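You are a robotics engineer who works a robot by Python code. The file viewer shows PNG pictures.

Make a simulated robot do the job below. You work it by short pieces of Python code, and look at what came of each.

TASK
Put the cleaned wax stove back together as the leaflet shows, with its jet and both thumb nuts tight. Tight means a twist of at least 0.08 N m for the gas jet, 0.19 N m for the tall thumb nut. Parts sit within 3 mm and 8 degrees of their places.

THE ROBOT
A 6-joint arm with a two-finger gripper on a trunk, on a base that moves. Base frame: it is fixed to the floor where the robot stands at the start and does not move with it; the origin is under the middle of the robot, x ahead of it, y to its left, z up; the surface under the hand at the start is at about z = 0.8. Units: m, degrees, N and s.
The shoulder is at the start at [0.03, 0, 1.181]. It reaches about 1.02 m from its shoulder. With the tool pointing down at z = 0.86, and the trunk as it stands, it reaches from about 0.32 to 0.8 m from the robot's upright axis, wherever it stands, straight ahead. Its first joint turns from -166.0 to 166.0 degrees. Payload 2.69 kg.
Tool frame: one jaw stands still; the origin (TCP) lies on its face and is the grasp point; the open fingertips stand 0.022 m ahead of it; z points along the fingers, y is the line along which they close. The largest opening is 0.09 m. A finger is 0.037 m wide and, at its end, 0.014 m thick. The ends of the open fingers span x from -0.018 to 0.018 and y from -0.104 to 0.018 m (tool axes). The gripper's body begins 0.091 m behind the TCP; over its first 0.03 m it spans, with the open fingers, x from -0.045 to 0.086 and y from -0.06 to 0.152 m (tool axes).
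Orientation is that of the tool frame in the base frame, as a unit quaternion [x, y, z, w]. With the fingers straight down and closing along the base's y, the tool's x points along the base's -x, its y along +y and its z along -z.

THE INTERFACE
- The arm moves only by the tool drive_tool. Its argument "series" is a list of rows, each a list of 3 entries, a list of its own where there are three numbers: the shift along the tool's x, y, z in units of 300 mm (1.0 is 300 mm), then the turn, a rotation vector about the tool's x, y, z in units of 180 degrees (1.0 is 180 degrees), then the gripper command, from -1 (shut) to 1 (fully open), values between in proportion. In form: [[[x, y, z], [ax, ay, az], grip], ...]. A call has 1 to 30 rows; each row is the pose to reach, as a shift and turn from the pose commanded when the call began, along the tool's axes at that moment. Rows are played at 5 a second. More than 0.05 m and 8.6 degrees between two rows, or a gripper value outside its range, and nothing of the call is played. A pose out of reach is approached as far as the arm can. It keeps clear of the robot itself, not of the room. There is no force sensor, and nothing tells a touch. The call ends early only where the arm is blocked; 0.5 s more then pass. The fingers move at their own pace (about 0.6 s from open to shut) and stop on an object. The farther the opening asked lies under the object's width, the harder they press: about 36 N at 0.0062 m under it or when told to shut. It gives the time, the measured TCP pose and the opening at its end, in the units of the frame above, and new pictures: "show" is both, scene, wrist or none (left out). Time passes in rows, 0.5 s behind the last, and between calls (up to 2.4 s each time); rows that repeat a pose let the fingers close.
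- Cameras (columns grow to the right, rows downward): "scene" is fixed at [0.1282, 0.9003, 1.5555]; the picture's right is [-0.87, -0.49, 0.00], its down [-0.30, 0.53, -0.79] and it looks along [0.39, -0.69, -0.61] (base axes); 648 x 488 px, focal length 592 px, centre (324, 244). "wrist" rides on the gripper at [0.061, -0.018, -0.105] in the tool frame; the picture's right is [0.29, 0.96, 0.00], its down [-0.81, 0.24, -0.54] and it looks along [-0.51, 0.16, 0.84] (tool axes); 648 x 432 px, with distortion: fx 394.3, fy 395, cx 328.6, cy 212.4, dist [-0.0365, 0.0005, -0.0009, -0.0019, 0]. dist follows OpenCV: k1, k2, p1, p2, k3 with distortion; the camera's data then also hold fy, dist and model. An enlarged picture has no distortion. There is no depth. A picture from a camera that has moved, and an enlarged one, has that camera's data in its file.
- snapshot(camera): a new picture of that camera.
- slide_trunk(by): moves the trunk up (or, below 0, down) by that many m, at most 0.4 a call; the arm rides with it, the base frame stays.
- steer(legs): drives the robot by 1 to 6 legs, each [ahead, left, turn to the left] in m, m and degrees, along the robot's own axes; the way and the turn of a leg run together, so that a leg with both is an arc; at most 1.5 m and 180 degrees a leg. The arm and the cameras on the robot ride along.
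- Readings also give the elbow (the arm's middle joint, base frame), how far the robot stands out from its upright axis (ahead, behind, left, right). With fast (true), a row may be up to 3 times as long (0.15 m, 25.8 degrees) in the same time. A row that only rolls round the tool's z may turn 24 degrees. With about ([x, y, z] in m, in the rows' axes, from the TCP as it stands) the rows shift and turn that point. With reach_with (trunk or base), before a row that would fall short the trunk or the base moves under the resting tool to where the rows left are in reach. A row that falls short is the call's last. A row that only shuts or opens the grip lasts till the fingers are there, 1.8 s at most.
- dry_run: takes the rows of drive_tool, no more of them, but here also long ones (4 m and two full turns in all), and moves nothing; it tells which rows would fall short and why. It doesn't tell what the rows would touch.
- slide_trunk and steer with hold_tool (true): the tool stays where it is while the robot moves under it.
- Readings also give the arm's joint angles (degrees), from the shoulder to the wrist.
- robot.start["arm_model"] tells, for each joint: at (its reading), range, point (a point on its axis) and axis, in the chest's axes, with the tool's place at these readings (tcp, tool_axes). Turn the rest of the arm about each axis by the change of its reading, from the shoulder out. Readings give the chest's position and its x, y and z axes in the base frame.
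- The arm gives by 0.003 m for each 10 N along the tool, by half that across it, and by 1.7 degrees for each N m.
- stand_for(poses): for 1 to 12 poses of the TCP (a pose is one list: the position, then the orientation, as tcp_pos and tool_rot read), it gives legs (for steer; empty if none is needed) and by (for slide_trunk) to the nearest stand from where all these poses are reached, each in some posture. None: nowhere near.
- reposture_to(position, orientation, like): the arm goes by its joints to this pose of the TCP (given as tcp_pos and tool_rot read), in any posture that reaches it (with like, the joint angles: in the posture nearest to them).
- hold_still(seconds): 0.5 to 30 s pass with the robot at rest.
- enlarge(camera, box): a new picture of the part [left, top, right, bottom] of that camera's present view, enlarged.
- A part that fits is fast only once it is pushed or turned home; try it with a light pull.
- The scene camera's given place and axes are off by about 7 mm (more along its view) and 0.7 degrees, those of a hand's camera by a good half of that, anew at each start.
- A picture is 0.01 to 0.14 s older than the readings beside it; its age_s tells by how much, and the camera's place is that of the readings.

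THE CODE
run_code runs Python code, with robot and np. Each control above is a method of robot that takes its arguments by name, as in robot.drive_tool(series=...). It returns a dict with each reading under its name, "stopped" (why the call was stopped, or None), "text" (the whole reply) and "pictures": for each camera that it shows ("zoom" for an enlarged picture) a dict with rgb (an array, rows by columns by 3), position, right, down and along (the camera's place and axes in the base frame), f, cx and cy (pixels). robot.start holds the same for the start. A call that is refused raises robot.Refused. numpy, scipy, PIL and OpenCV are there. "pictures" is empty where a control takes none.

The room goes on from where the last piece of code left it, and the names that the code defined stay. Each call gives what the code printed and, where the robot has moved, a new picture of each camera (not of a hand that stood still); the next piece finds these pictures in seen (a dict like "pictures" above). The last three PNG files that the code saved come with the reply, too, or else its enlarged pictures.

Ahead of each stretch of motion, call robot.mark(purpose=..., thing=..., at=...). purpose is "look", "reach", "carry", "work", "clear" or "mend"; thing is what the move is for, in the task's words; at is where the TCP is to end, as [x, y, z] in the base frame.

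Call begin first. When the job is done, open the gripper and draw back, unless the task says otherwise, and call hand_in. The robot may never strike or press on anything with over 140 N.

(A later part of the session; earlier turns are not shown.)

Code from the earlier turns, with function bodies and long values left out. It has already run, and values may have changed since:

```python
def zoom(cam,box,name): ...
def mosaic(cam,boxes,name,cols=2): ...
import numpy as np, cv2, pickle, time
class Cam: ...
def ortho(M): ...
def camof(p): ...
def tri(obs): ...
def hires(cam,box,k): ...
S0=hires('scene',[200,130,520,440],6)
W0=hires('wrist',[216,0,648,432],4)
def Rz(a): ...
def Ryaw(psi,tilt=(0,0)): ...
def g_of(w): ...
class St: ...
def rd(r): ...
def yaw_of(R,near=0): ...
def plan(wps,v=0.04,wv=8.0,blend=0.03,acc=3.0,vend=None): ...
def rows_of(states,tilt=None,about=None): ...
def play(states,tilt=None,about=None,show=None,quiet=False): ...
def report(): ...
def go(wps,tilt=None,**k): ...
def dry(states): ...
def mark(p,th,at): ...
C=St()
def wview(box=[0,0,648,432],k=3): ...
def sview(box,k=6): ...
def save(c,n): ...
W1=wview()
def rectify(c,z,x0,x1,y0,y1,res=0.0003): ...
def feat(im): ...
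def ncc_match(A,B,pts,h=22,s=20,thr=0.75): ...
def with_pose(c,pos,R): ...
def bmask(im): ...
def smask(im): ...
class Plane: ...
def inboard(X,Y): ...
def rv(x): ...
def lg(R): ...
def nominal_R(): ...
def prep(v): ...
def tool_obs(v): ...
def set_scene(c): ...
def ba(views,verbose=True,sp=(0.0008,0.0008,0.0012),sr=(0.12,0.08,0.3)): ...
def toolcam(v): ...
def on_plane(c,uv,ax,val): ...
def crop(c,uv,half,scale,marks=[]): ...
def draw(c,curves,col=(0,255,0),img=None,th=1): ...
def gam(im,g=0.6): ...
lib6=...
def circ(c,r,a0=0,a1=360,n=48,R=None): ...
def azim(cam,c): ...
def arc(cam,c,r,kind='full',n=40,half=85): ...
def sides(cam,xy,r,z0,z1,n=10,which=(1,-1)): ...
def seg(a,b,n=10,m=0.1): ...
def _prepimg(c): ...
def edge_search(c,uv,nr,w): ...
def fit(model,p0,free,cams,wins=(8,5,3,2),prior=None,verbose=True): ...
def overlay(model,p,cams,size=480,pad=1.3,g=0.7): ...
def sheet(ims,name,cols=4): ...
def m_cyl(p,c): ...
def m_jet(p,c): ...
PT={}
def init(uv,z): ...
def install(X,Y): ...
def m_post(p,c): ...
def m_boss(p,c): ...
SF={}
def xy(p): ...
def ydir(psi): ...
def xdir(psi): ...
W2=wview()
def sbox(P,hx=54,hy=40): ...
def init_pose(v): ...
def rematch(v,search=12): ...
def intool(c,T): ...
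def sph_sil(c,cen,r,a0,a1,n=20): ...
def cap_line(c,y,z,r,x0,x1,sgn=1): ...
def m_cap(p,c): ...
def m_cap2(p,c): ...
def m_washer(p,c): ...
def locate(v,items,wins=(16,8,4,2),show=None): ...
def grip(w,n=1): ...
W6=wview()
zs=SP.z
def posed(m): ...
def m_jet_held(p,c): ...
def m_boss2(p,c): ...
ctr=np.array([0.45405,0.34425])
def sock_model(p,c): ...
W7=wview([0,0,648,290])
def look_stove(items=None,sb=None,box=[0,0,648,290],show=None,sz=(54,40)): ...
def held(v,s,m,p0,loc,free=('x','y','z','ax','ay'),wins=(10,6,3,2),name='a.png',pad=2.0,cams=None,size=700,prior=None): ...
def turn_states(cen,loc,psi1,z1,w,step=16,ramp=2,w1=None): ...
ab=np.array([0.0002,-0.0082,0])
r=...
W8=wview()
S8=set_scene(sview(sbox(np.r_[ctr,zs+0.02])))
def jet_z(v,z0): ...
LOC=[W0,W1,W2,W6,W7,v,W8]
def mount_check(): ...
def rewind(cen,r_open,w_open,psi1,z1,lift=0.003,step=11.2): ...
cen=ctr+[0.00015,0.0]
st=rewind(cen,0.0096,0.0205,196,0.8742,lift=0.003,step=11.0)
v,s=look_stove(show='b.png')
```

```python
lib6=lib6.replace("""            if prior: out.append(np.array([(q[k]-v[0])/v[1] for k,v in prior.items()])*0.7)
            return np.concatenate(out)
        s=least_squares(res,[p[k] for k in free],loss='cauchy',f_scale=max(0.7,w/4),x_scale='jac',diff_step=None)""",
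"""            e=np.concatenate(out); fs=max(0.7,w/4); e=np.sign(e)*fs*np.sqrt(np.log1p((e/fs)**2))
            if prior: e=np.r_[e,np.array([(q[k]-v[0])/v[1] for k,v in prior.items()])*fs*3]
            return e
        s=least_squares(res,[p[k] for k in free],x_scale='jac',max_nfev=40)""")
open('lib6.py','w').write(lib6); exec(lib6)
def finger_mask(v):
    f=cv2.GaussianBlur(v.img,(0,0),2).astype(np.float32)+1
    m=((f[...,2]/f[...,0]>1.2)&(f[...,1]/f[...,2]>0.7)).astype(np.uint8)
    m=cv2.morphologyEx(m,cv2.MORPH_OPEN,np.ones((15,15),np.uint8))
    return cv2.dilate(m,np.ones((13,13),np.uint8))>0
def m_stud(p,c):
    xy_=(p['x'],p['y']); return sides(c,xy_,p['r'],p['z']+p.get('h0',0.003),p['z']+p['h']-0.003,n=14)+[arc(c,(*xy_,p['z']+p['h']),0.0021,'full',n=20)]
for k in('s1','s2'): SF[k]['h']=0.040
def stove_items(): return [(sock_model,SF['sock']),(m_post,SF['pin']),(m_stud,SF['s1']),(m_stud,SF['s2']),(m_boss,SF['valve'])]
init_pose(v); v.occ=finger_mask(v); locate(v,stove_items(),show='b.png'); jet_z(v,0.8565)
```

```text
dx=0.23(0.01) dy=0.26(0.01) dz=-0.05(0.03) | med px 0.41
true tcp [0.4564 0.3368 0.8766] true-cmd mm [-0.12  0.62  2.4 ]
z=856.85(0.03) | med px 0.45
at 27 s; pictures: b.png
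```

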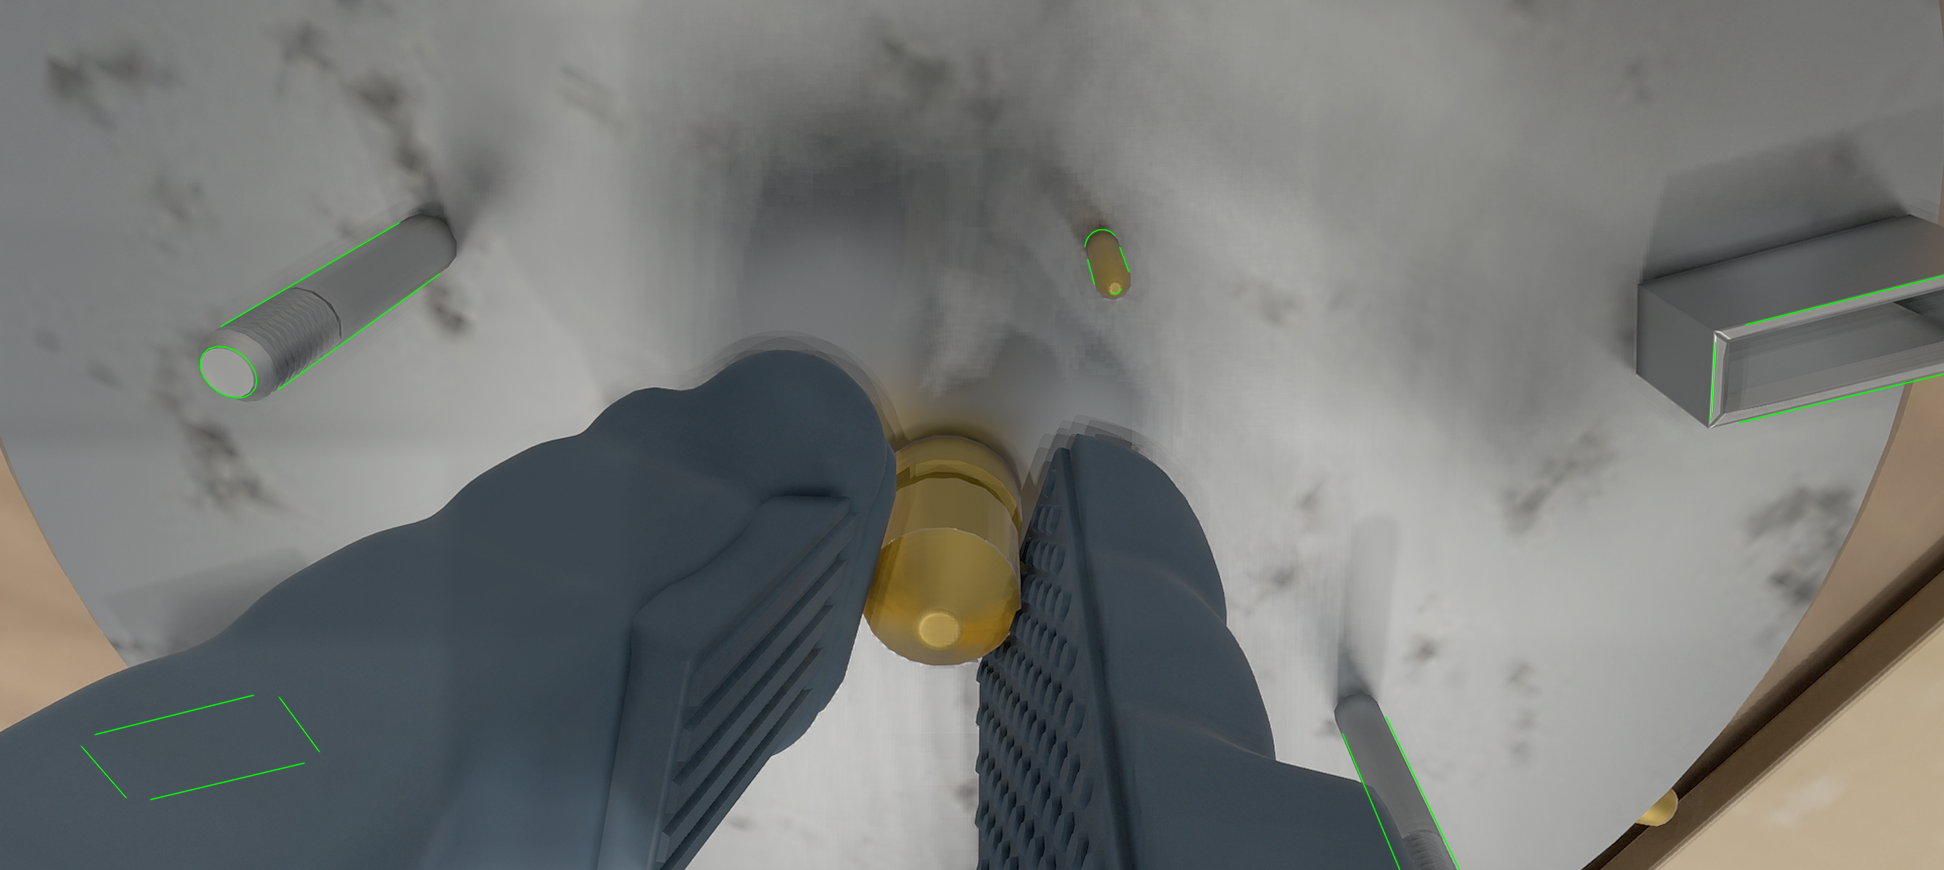

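```python
def look_stove(items=None,sb=None,box=[0,0,648,432],show=None,sz=(54,40),scene=True):
    v=wview(box); init_pose(v); v.occ=finger_mask(v)
    locate(v,items or stove_items(),show=show); LOC.append(v)
    s=set_scene(sview(sbox(np.r_[ctr,zs+0.02] if sb is None else sb,*sz))) if scene else None
    return v,s
st=turn_states(cen,[0,-0.0081],-124,C.p[2]-0.0014,0.012,step=12.5,ramp=1)
mark('work','gas jet',st[-1][:3]); play(st)
v,s=look_stove(scene=False); jet_z(v,0.8555)
save(gam(crop(v,(950,540),200,2.5).img),'a.png')
```

```text
t 32.6 cmd [0.4609 0.3397 0.8728] yaw -124.0 | meas-cmd mm [-0.42 -0.52  4.  ] deg [ 0.3   0.42 -0.31] | w 15.1 (cmd 12.0) j7 161.8 chest z 1.1809
cam in read tool [ 0.0619 -0.0199 -0.1047]  in cmd tool [ 0.0613 -0.0187 -0.1089]
dx=0.86(0.01) dy=0.40(0.02) dz=0.72(0.03) | med px 0.48
true tcp [0.4609 0.3403 0.8766] true-cmd mm [-0.01  0.54  3.78]
z=855.42(0.03) | med px 0.39
at 33 s; pictures: scene, wrist, a.png
```

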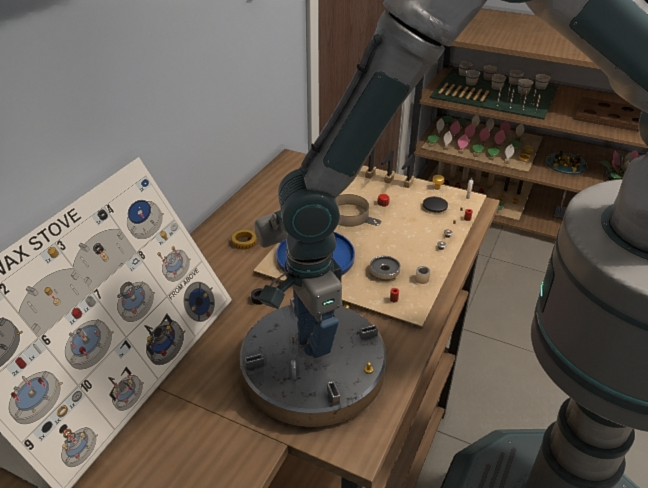

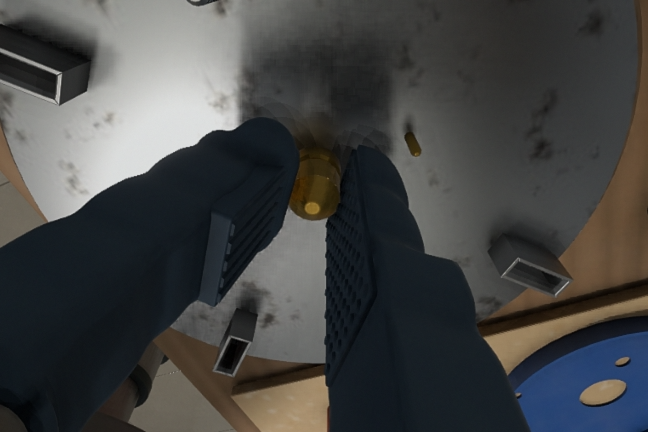

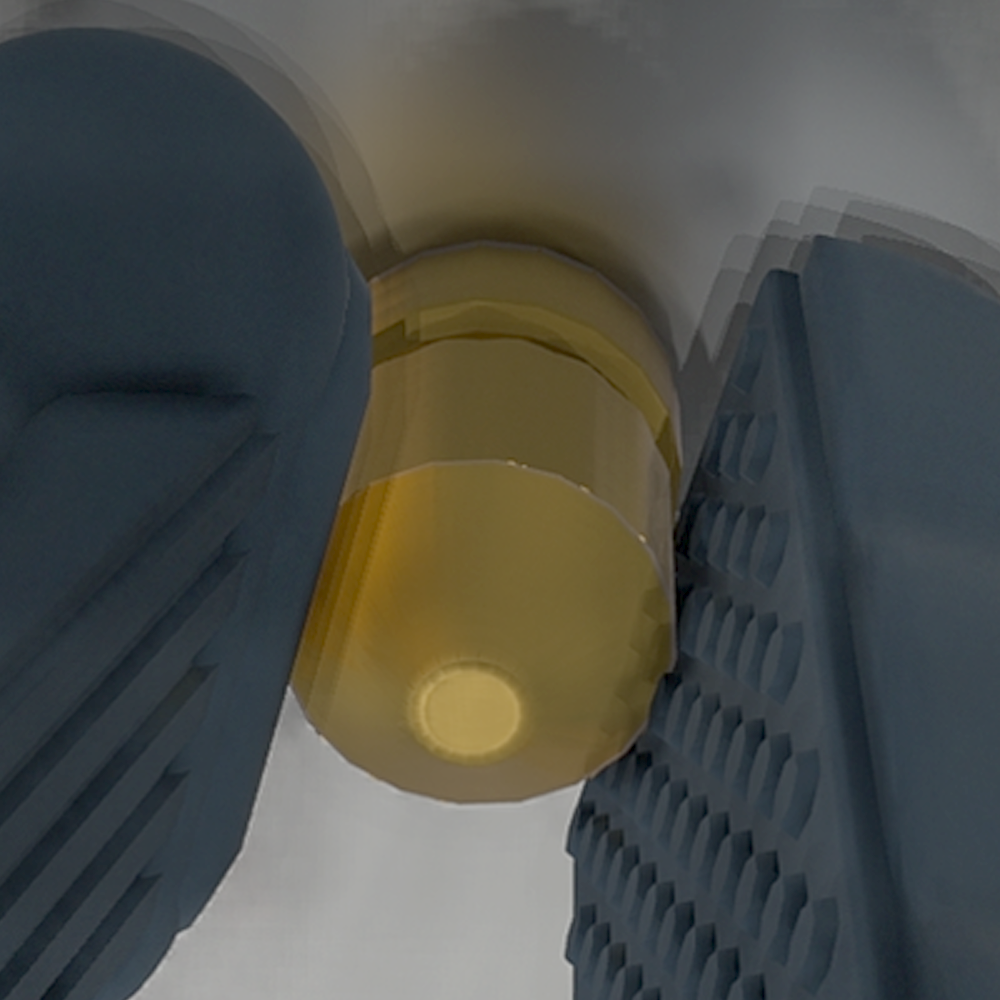

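```python
st=rewind(cen,0.0097,0.0205,196,0.8750,lift=0.002,step=11.1); st[0,2]=0.8745; st[1:,2]+=0.0017*(1-np.arange(1,len(st))/(len(st)-1))
print(len(st),np.linalg.norm(np.diff(st[:,:3],axis=0),axis=1).max())
mark('work','gas jet',np.r_[cen+0.0081*ydir(-124)[:2],0.8748])
play(st)
st0=[np.r_[cen+0.0084*ydir(C.psi)[:2],C.p[2],C.psi,0.012]]*2
play(st0)
st=turn_states(cen,[0,-0.0081],-117,C.p[2]-0.0003,0.012,step=12.5,ramp=1); play(st)
v,s=look_stove(scene=False); jet_z(v,0.8545); vA=v
zA=hires('wrist',[262,140,370,212+18],6)
save(gam(zA.img),'a.png')
```

```text
30 0.0018797746023611404
t 38.9 cmd [0.4569 0.3349 0.875 ] yaw 196.0 | meas-cmd mm [-0.07 -1.43  2.4 ] deg [0.2  0.26 0.33] | w 19.9 (cmd 20.5) j7 -158.7 chest z 1.1809
t 39.6 cmd [0.4565 0.3362 0.875 ] yaw 196.0 | meas-cmd mm [-0.12  0.82  1.6 ] deg [-0.13  0.1  -0.13] | w 15.0 (cmd 12.0) j7 -157.8 chest z 1.1809
t 45.3 cmd [0.4614 0.3406 0.8747] yaw -117.0 | meas-cmd mm [-0.22 -0.17  1.1 ] deg [0.08 0.32 0.09] | w 14.5 (cmd 12.0) j7 154.8 chest z 1.1809
cam in read tool [ 0.0619 -0.0192 -0.1062]  in cmd tool [ 0.0617 -0.0188 -0.1073]
dx=0.67(0.01) dy=0.70(0.02) dz=0.29(0.03) | med px 0.50
true tcp [0.4615 0.3415 0.8766] true-cmd mm [0.05 0.9  1.9 ]
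z=854.33(0.03) | med px 0.42
at 45 s; pictures: scene, wrist, a.png
```

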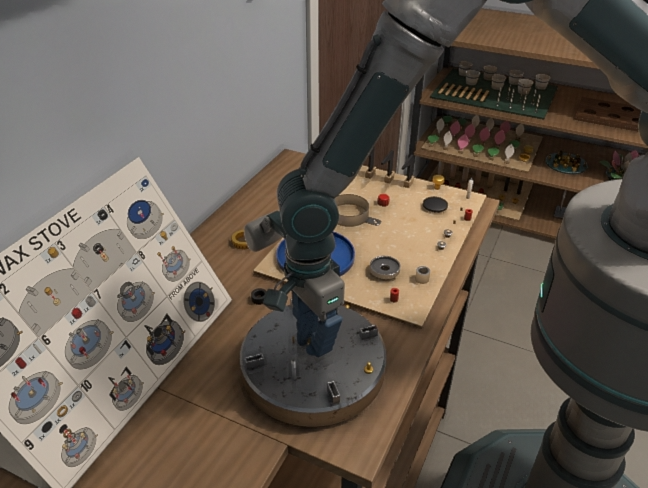

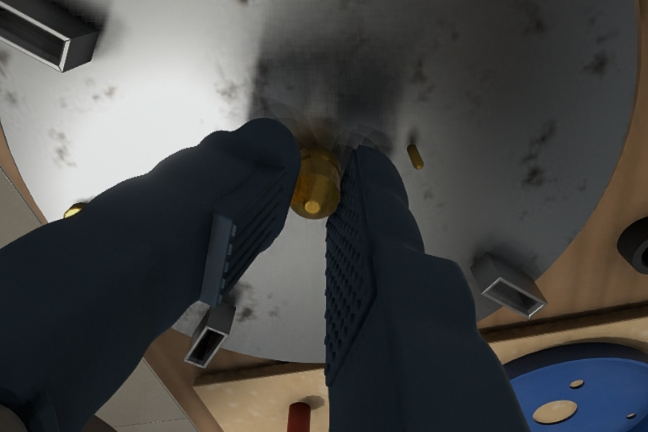

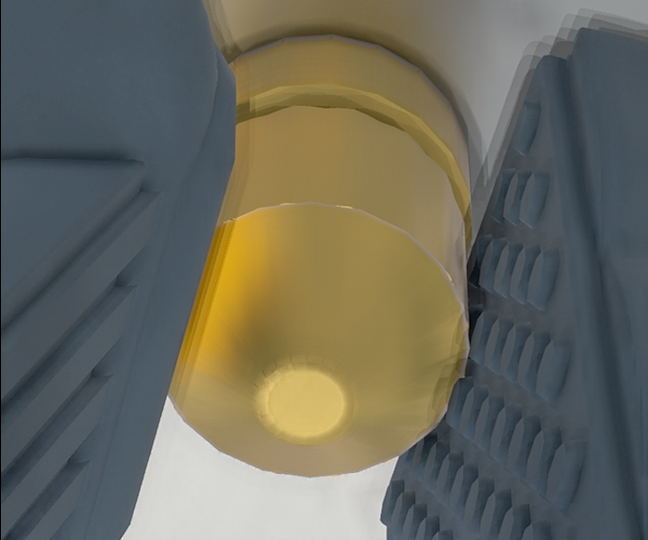

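```python
def poly_phase(z,cen3,r,ranges,Ns=range(12,33)):
    A=[];E=[]
    for a0,a1 in ranges:
        a=azim(z,cen3)+np.arange(a0,a1,1.0); P=cen3+r*np.c_[np.cos(np.radians(a)),np.sin(np.radians(a)),0*a]
        uv=z.proj(P); tg=np.gradient(uv,axis=0); tg/=np.linalg.norm(tg,axis=1,keepdims=True); nr=np.c_[tg[:,1],-tg[:,0]]
        t,ok,s=edge_search(z,uv,nr,8); Q=z.onz(uv+nr*t[:,None],cen3[2]); rr=np.linalg.norm(Q-cen3,axis=1)
        rr=rr-np.polyval(np.polyfit(a-a.mean(),rr,3),a-a.mean()); A+=list(a); E+=list(np.clip(rr,-1.5e-4,1.5e-4))
    A=np.radians(A);E=np.array(E); out=[]
    for N in Ns:
        c=np.mean(E*np.exp(1j*N*A)); out.append((abs(c)*1e6,N,np.degrees(np.angle(c))/N))
    return sorted(out,reverse=True)[:3]
def same_pose(z,v): z.pos=v.pos.copy(); z.R=v.R.copy(); return z
same_pose(zA,vA); c3=np.r_[ctr,0.85433+0.01207]
print(poly_phase(zA,c3,0.0084,[(-25,70),(125,235)]))
st=turn_states(cen,[0,-0.0081],-125,C.p[2],0.012,step=8,ramp=1); play(st)
vB,_=look_stove(scene=False); jet_z(vB,0.8545)
zB=same_pose(hires('wrist',[262,140,370,230],6),vB)
print(poly_phase(zB,c3,0.0084,[(-25,70),(125,235)]))
sheet([gam(zA.img),gam(zB.img)],'a.png')
```

```text
[(np.float64(15.207891647887578), 20, np.float64(5.708445989751768)), (np.float64(11.48919491350301), 16, np.float64(-1.6325743326035531)), (np.float64(10.540807059212238), 14, np.float64(7.541330946506031))]
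t 46.2 cmd [0.4608 0.3396 0.8747] yaw -125.0 | meas-cmd mm [-0.44 -0.4   0.8 ] deg [0.1  0.05 0.03] | w 14.5 (cmd 12.0) j7 163.2 chest z 1.1809
cam in read tool [ 0.0615 -0.02   -0.1076]  in cmd tool [ 0.0609 -0.02   -0.1085]
dx=1.03(0.01) dy=0.72(0.02) dz=0.10(0.03) | med px 0.50
true tcp [0.4609 0.3404 0.8767] true-cmd mm [0.04 0.78 2.02]
z=854.60(0.03) | med px 0.43
[(np.float64(16.467261393509666), 20, np.float64(-3.880761810489917)), (np.float64(15.523437798902023), 22, np.float64(5.426135185928995)), (np.float64(13.916079670834526), 23, np.float64(-4.262525845822104))]
at 46 s; pictures: scene, wrist, a.png
```

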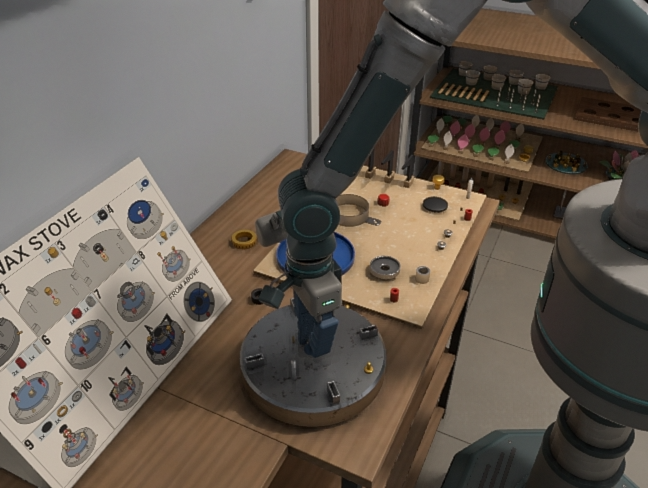

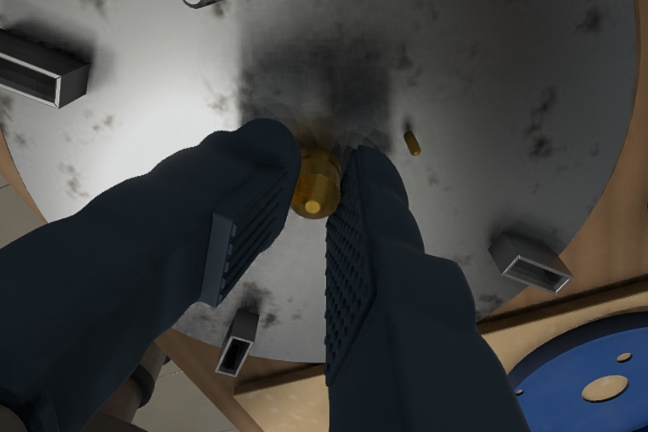

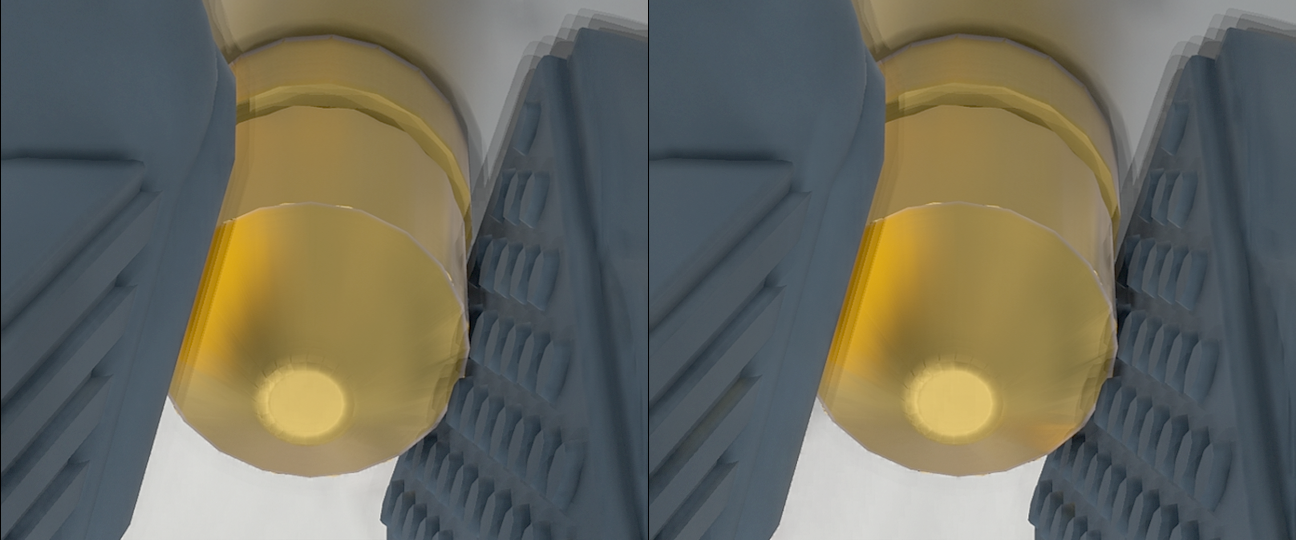

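```python
st=rewind(cen,0.0097,0.0205,70,0.8750,lift=0.001,step=11.1)
mark('work','gas jet',np.r_[cen+0.0081*ydir(-30)[:2],0.8748])
st=np.r_[st,[np.r_[cen+0.0084*ydir(70)[:2],0.8750,70,0.0205]]]
play(st,quiet=True)
grip(0.012)
v0,_=look_stove(scene=False); z0_=same_pose(hires('wrist',[262,140,370,230],6),v0)
st=turn_states(cen,[0,-0.0081],-10,C.p[2]-0.0002,0.012,step=10,ramp=1); play(st)
vA,_=look_stove(scene=False); jet_z(vA,0.8545); zA=same_pose(hires('wrist',[262,140,370,230],6),vA)
for z in (z0_,zA): print(poly_phase(z,c3,0.0084,[(-25,70),(125,235)],Ns=[20]))
sheet([gam(zB.img),gam(z0_.img),gam(zA.img)],'a.png')
```

```text
t 51.3 cmd [0.4463 0.3471 0.875 ] yaw 70.0 | meas-cmd mm [-0.01 -0.12  1.3 ] deg [-0.35 -0.1  -0.2 ] | w 15.1 (cmd 12.0) j7 -29.3 chest z 1.1809
cam in read tool [ 0.0613 -0.0172 -0.1062]  in cmd tool [ 0.0609 -0.0166 -0.1079]
dx=0.40(0.01) dy=0.61(0.01) dz=0.19(0.02) | med px 0.43
true tcp [0.4462 0.3476 0.8769] true-cmd mm [-0.12  0.48  1.91]
t 53.5 cmd [0.4556 0.3522 0.8748] yaw -10.0 | meas-cmd mm [-0.01 -0.43  3.3 ] deg [-0.08  0.35 -0.1 ] | w 13.1 (cmd 12.0) j7 49.5 chest z 1.1809
cam in read tool [ 0.0609 -0.0177 -0.1055]  in cmd tool [ 0.0602 -0.0178 -0.1092]
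dx=0.24(0.02) dy=0.83(0.02) dz=0.79(0.03) | med px 0.59
true tcp [0.4557 0.3528 0.8784] true-cmd mm [0.05 0.54 3.61]
z=854.69(0.04) | med px 0.57
[(np.float64(1.749853339607744), 20, np.float64(-5.42539282853503))]
[(np.float64(5.579562562836987), 20, np.float64(-2.493269942305305))]
at 53 s; pictures: scene, wrist, a.png
```

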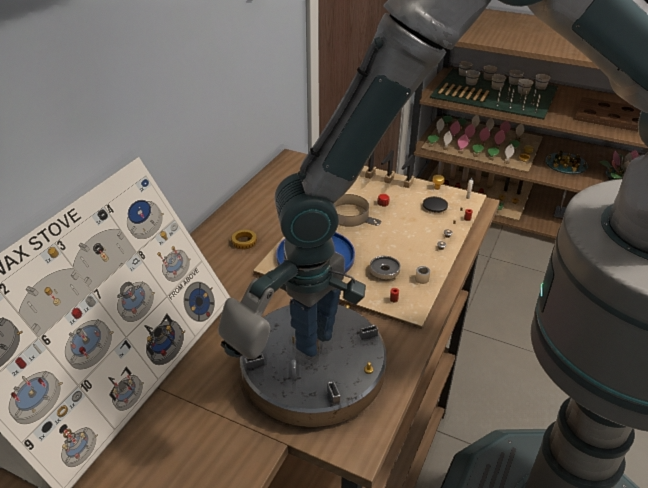

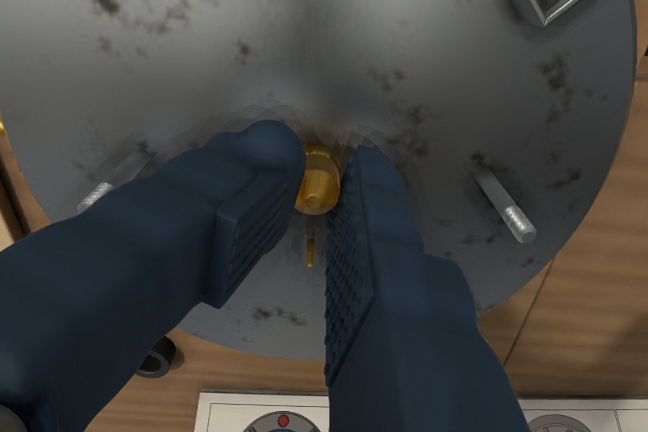

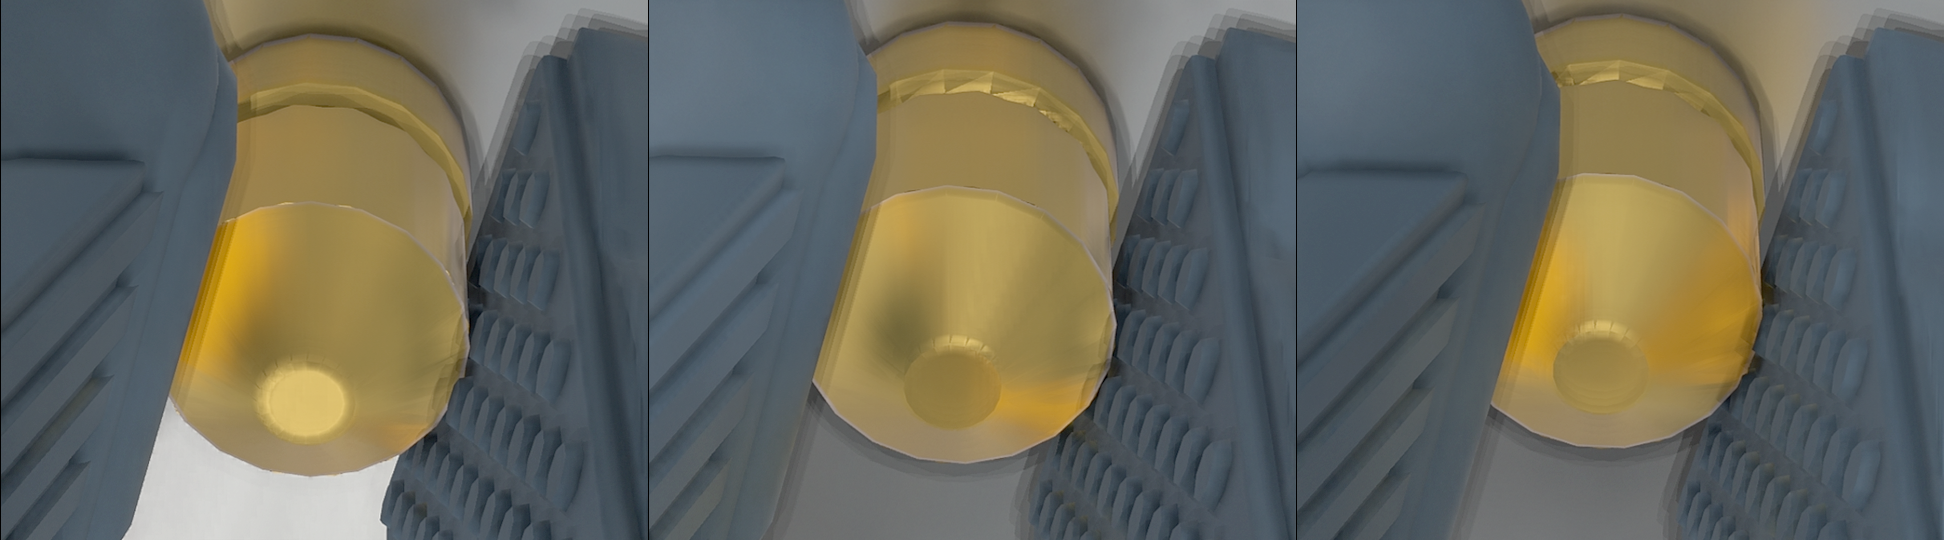

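```python
def facet(z,zc,r0=0.0084,N=20,ranges=((-20,70),(120,235))):
    def m(p,c): return [arc(c,(p['x'],p['y'],zc),p['r'],(a0,a1),n=120) for a0,a1 in ranges]
    p=fit(m,dict(x=ctr[0],y=ctr[1],r=r0),['x','y','r'],[z],wins=(14,8,5),verbose=False)
    cen3=np.array([p['x'],p['y'],zc]); out=[]
    for a0,a1 in ranges:
        a=azim(z,cen3)+np.arange(a0,a1,0.5); P=cen3+p['r']*np.c_[np.cos(np.radians(a)),np.sin(np.radians(a)),0*a]
        uv=z.proj(P); tg=np.gradient(uv,axis=0); tg/=np.linalg.norm(tg,axis=1,keepdims=True); nr=np.c_[tg[:,1],-tg[:,0]]
        g=cv2.GaussianBlur(z.img.astype(np.float32).sum(2),(0,0),1.2); t=np.arange(-6,6.01,0.25)
        prof=cv2.remap(g,(uv[:,None,0]+nr[:,None,0]*t-0.5).astype(np.float32),(uv[:,None,1]+nr[:,None,1]*t-0.5).astype(np.float32),cv2.INTER_CUBIC)
        d=np.gradient(prof,axis=1); prof=prof-cv2.blur(prof,(1,37)); ref=cv2.blur(d,(1,37))
        sh=-(prof*ref).sum(1)/((ref*ref).sum(1)+1e-3)
        sg=np.sign((nr[0]@(uv[0]-z.proj(cen3))))
        c=np.mean(np.clip(sh*sg,-12,12)*np.exp(1j*N*np.radians(a))); out.append('%.1f (amp %.2f)'%(np.degrees(np.angle(c))/N%(360/N),abs(c)/4))
    return out
for n,z in (('after stroke 3',zB),('regrip',z0_),('after 80 deg',zA)): print(n,facet(z,0.8665))
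sheet([gam(crop(z,(310,330),(180,150),2).img) for z in (zB,z0_,zA)],'a.png',2)
```

```text
after stroke 3 ['16.7 (amp 0.12)', '14.3 (amp 0.15)']
regrip ['16.8 (amp 0.32)', '16.5 (amp 0.34)']
after 80 deg ['13.9 (amp 0.17)', '11.6 (amp 0.40)']
at 53 s; pictures: a.png
```

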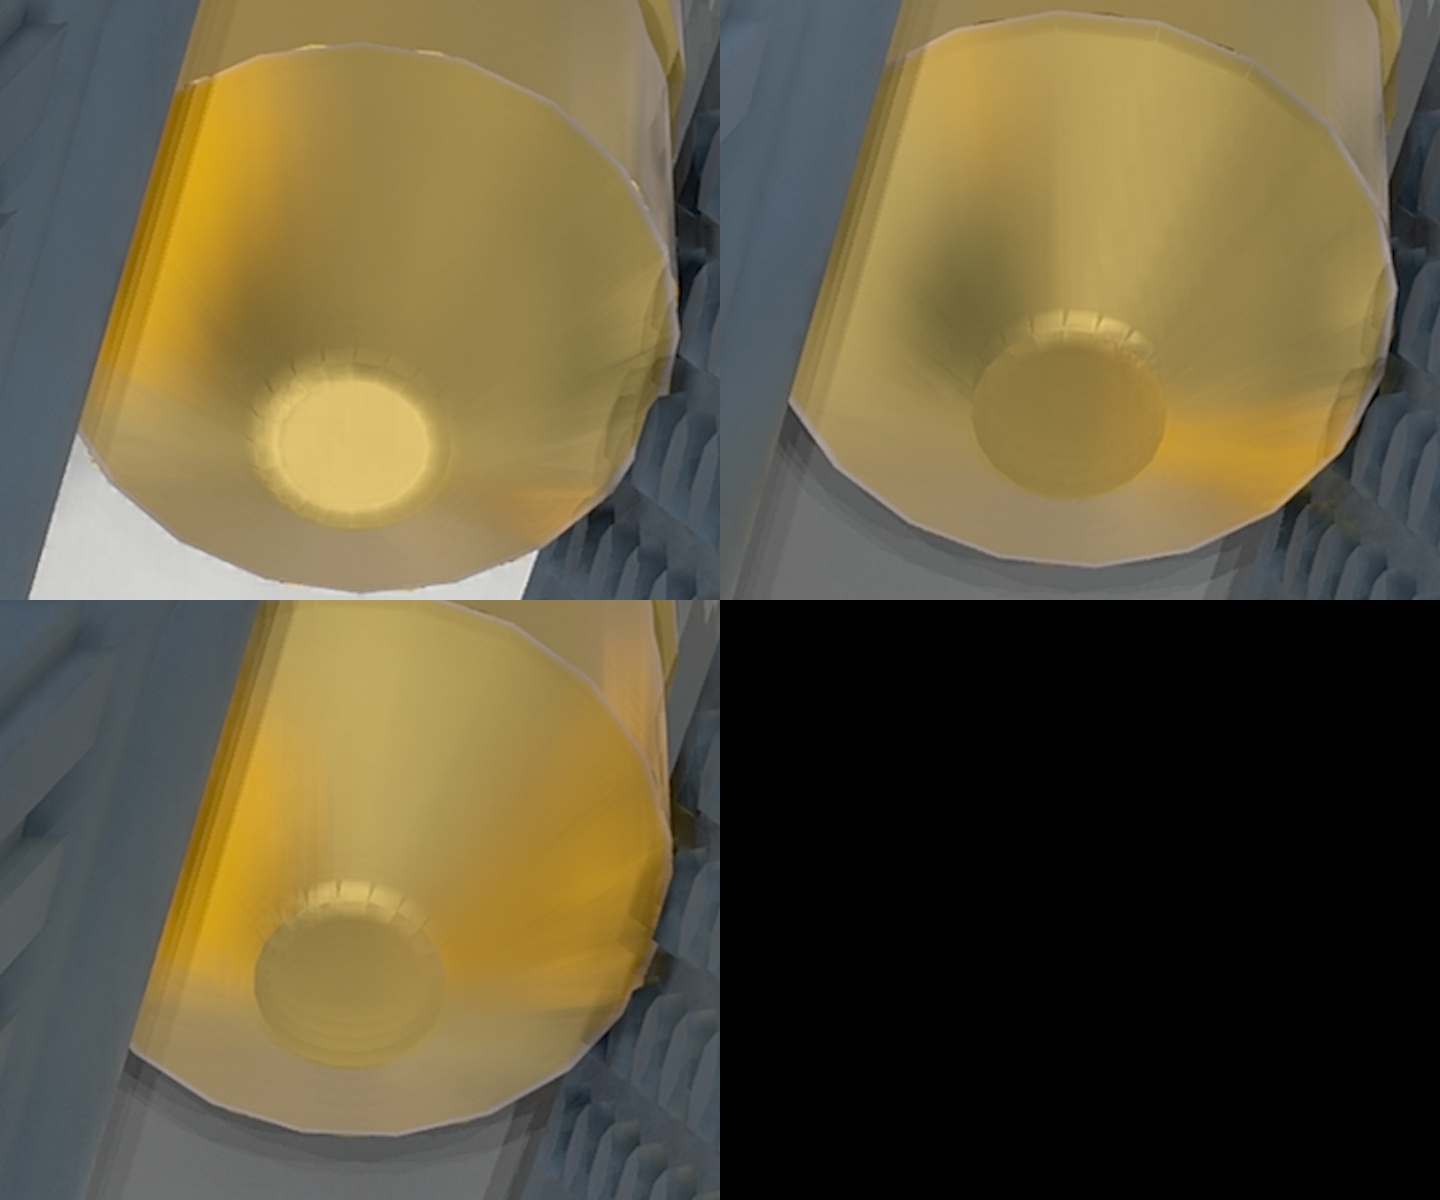

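```python
st=turn_states(cen,[0,-0.0081],-34,C.p[2]-0.002,0.0089,step=8,ramp=1); st[:,2]=C.p[2]-0.002
mark('work','gas jet',st[-1][:3]); play(st)
vB,_=look_stove(scene=False,show='b.png'); jet_z(vB,0.8545); zB=same_pose(hires('wrist',[262,140,370,230],6),vB)
print(facet(zA,0.8665),facet(zB,0.8665))
sheet([gam(crop(z,(310,330),(180,150),2).img) for z in (zA,zB)],'a.png',2)
```

```text
t 54.6 cmd [0.4587 0.351  0.8728] yaw -34.0 | meas-cmd mm [0.37 0.23 5.2 ] deg [-0.4   0.24  0.17] | w 12.5 (cmd 8.9) j7 73.8 chest z 1.1818
cam in read tool [ 0.0628 -0.0177 -0.1069]  in cmd tool [ 0.0626 -0.0166 -0.1122]
dx=0.38(0.02) dy=0.06(0.01) dz=0.90(0.03) | med px 0.45
true tcp [0.4587 0.3514 0.8783] true-cmd mm [-0.08  0.39  5.48]
z=854.53(0.04) | med px 0.41
['13.9 (amp 0.17)', '11.6 (amp 0.40)'] ['4.8 (amp 0.33)', '9.1 (amp 0.25)']
at 55 s; pictures: scene, wrist, b.png, a.png
```

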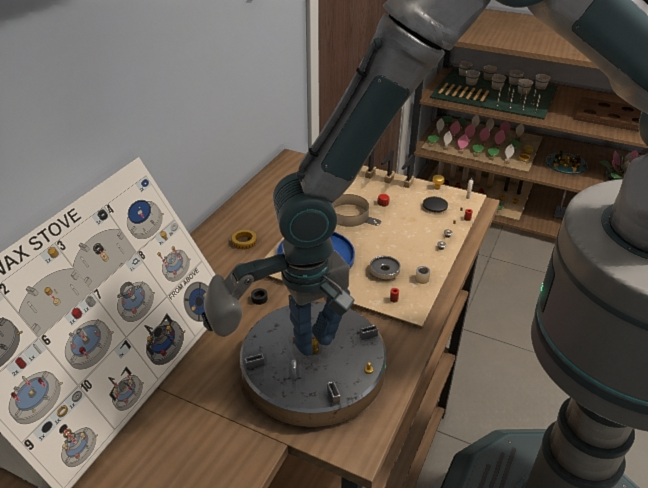

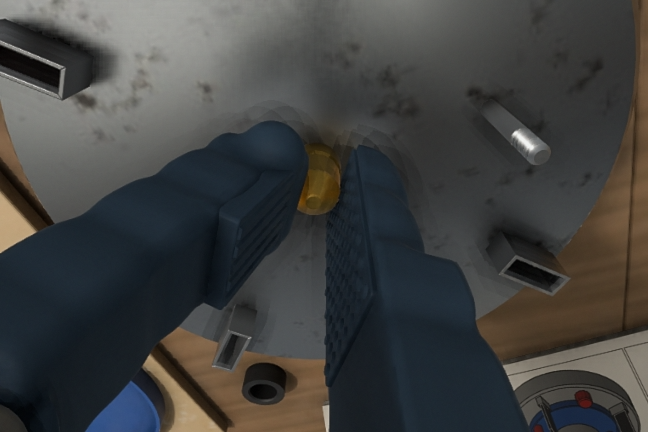

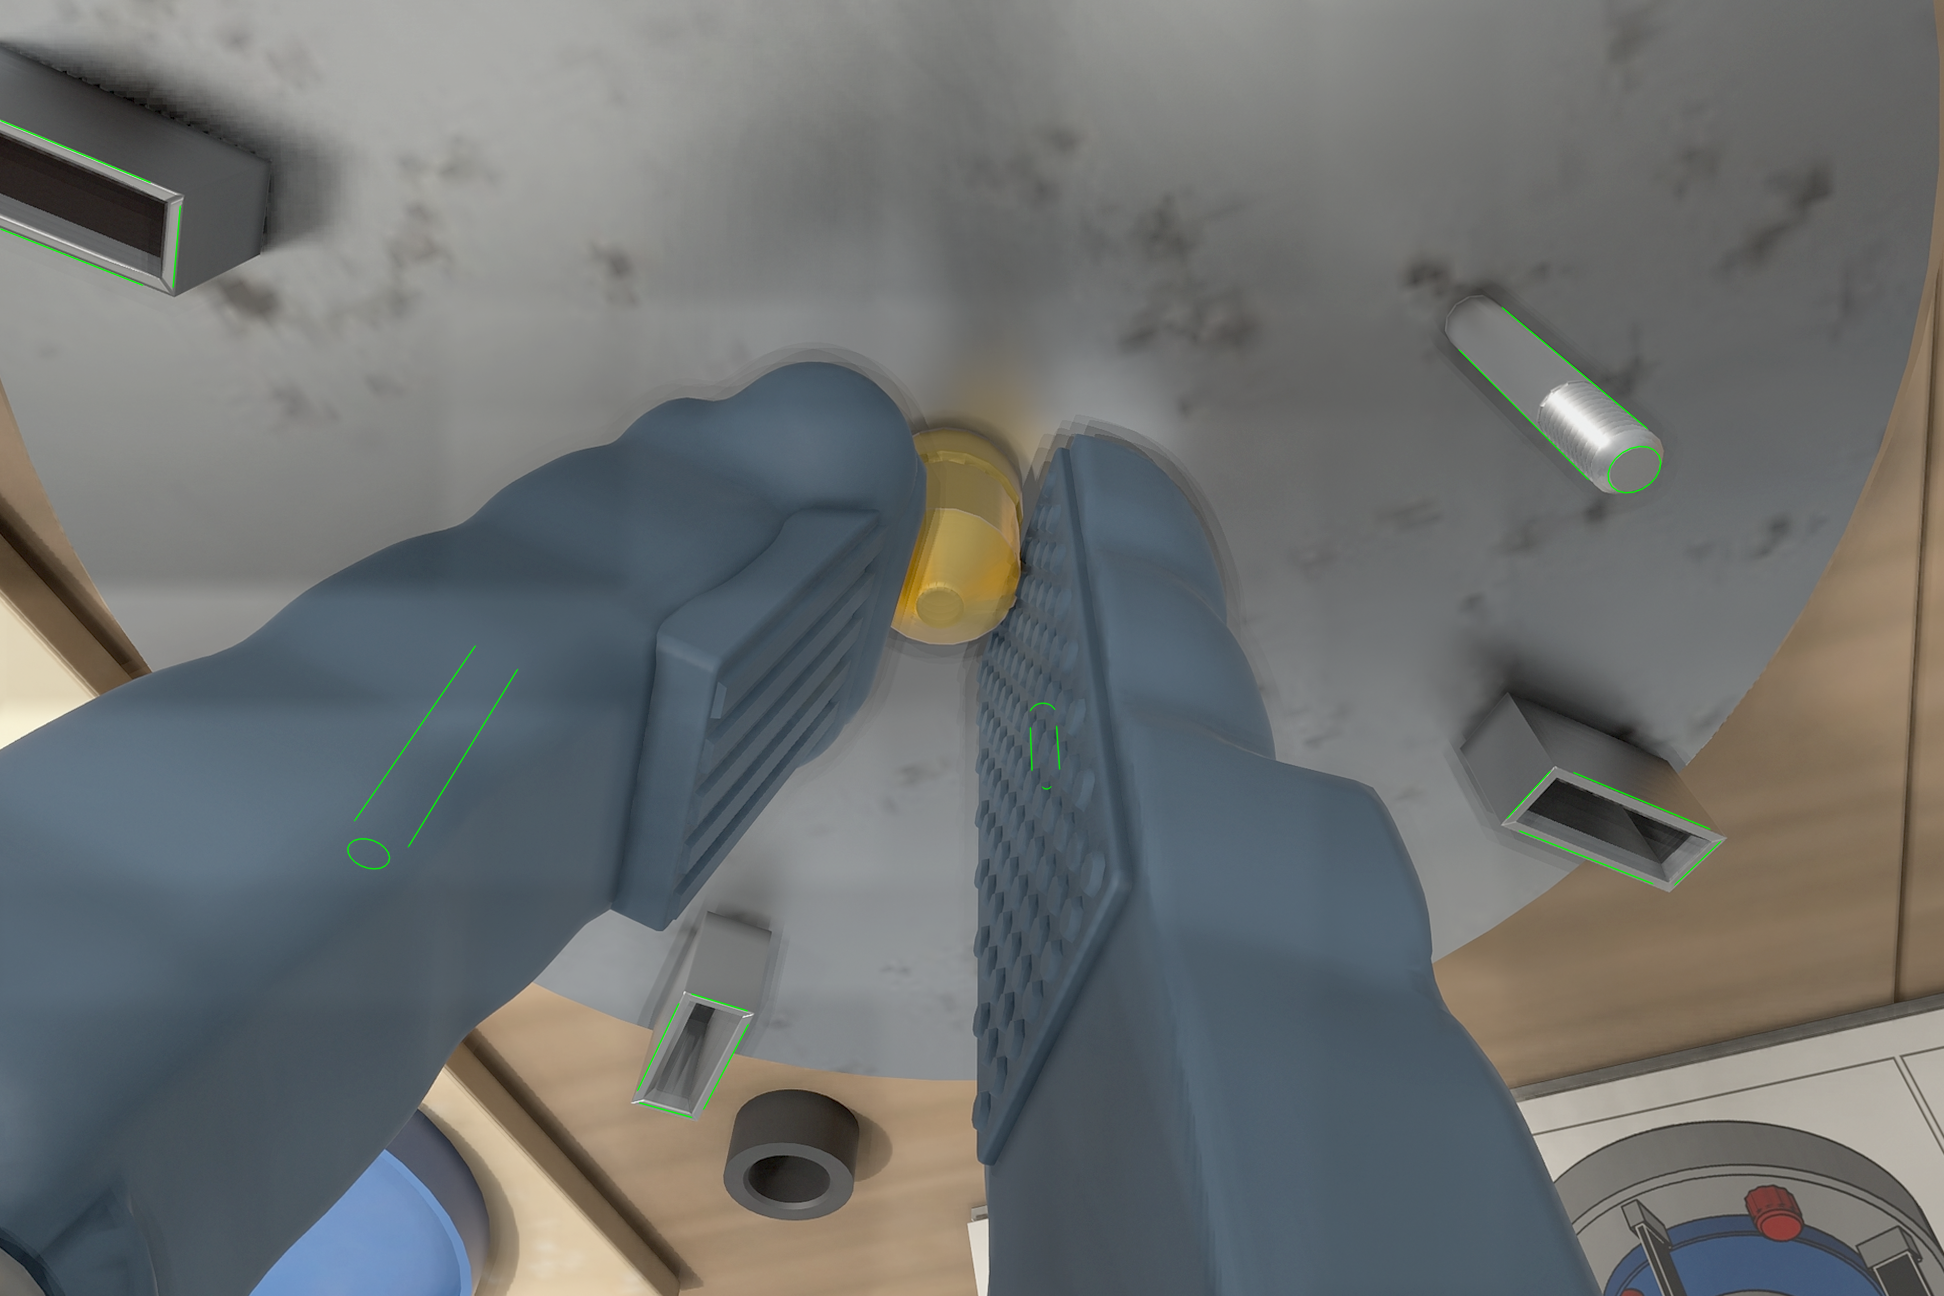

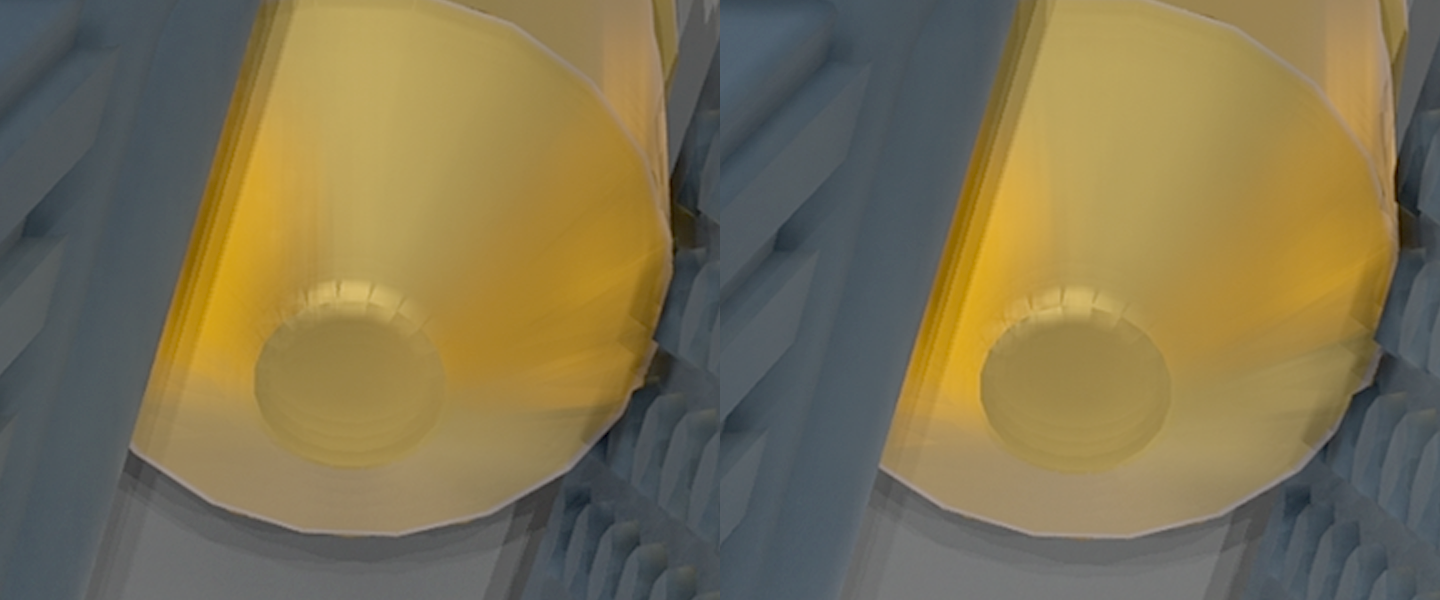

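```python
st=turn_states(cen,[0,-0.0081],-41,C.p[2],0.0089,step=8,ramp=1); play(st)
vC,_=look_stove(scene=False); zC=same_pose(hires('wrist',[262,140,370,230],6),vC)
print(facet(zB,0.8665),facet(zC,0.8665))
print('yaw err',[np.degrees(lg(u.T[1]@Ryaw(u.cmd[1]).T))[2].round(2) for u in LOC])
sheet([gam(crop(z,(310,330),(180,150),2).img) for z in (zB,zC)],'a.png',2)
```

```text
t 55.3 cmd [0.4595 0.3504 0.8728] yaw -41.0 | meas-cmd mm [ 1.09 -0.46  5.1 ] deg [-0.43  0.16 -0.22] | w 12.0 (cmd 8.9) j7 80.7 chest z 1.1818
cam in read tool [ 0.0618 -0.0216 -0.1056]  in cmd tool [ 0.0611 -0.0202 -0.1107]
dx=0.34(0.02) dy=1.20(0.01) dz=1.39(0.03) | med px 0.28
true tcp [0.4593 0.3505 0.8782] true-cmd mm [-0.18  0.17  5.44]
['4.8 (amp 0.33)', '9.1 (amp 0.25)'] ['13.4 (amp 0.30)', '2.8 (amp 0.30)']
yaw err [np.float64(-0.02), np.float64(0.15), np.float64(-0.19), np.float64(-0.24), np.float64(-0.21), np.float64(-0.32), np.float64(-0.05), np.float64(-0.09), np.float64(-0.33), np.float64(0.12), np.float64(0.23), np.float64(-0.14), np.float64(-0.14), np.float64(0.01), np.float64(-0.09)]
at 55 s; pictures: scene, wrist, a.png
```

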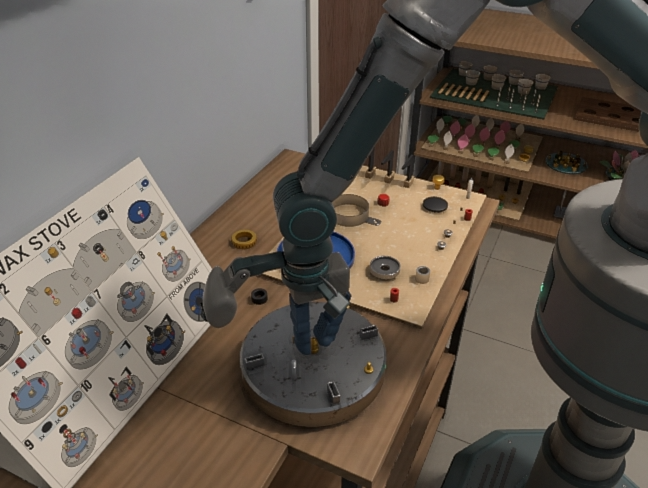

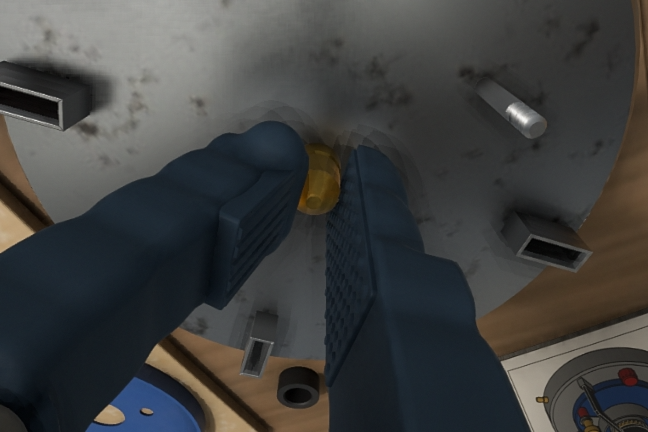

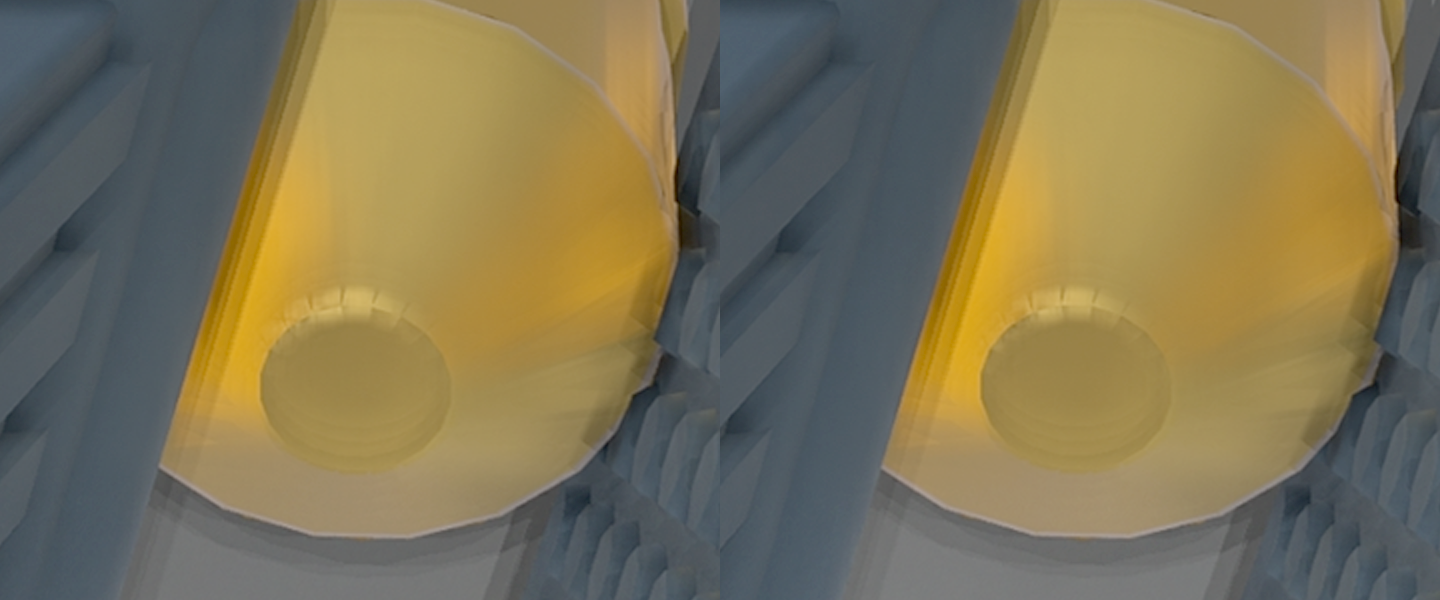

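```python
s=set_scene(sview(sbox(np.r_[ctr,zs+0.02])))
a=crop(s,s.proj(np.r_[ctr,zs+0.012]),70,6.5); b=crop(S0,S0.proj(np.r_[ctr,zs+0.012]),70,6.5)
sheet([gam(a.img,0.5),gam(b.img,0.5)],'a.png')
```

```text
at 55 s; pictures: a.png
```

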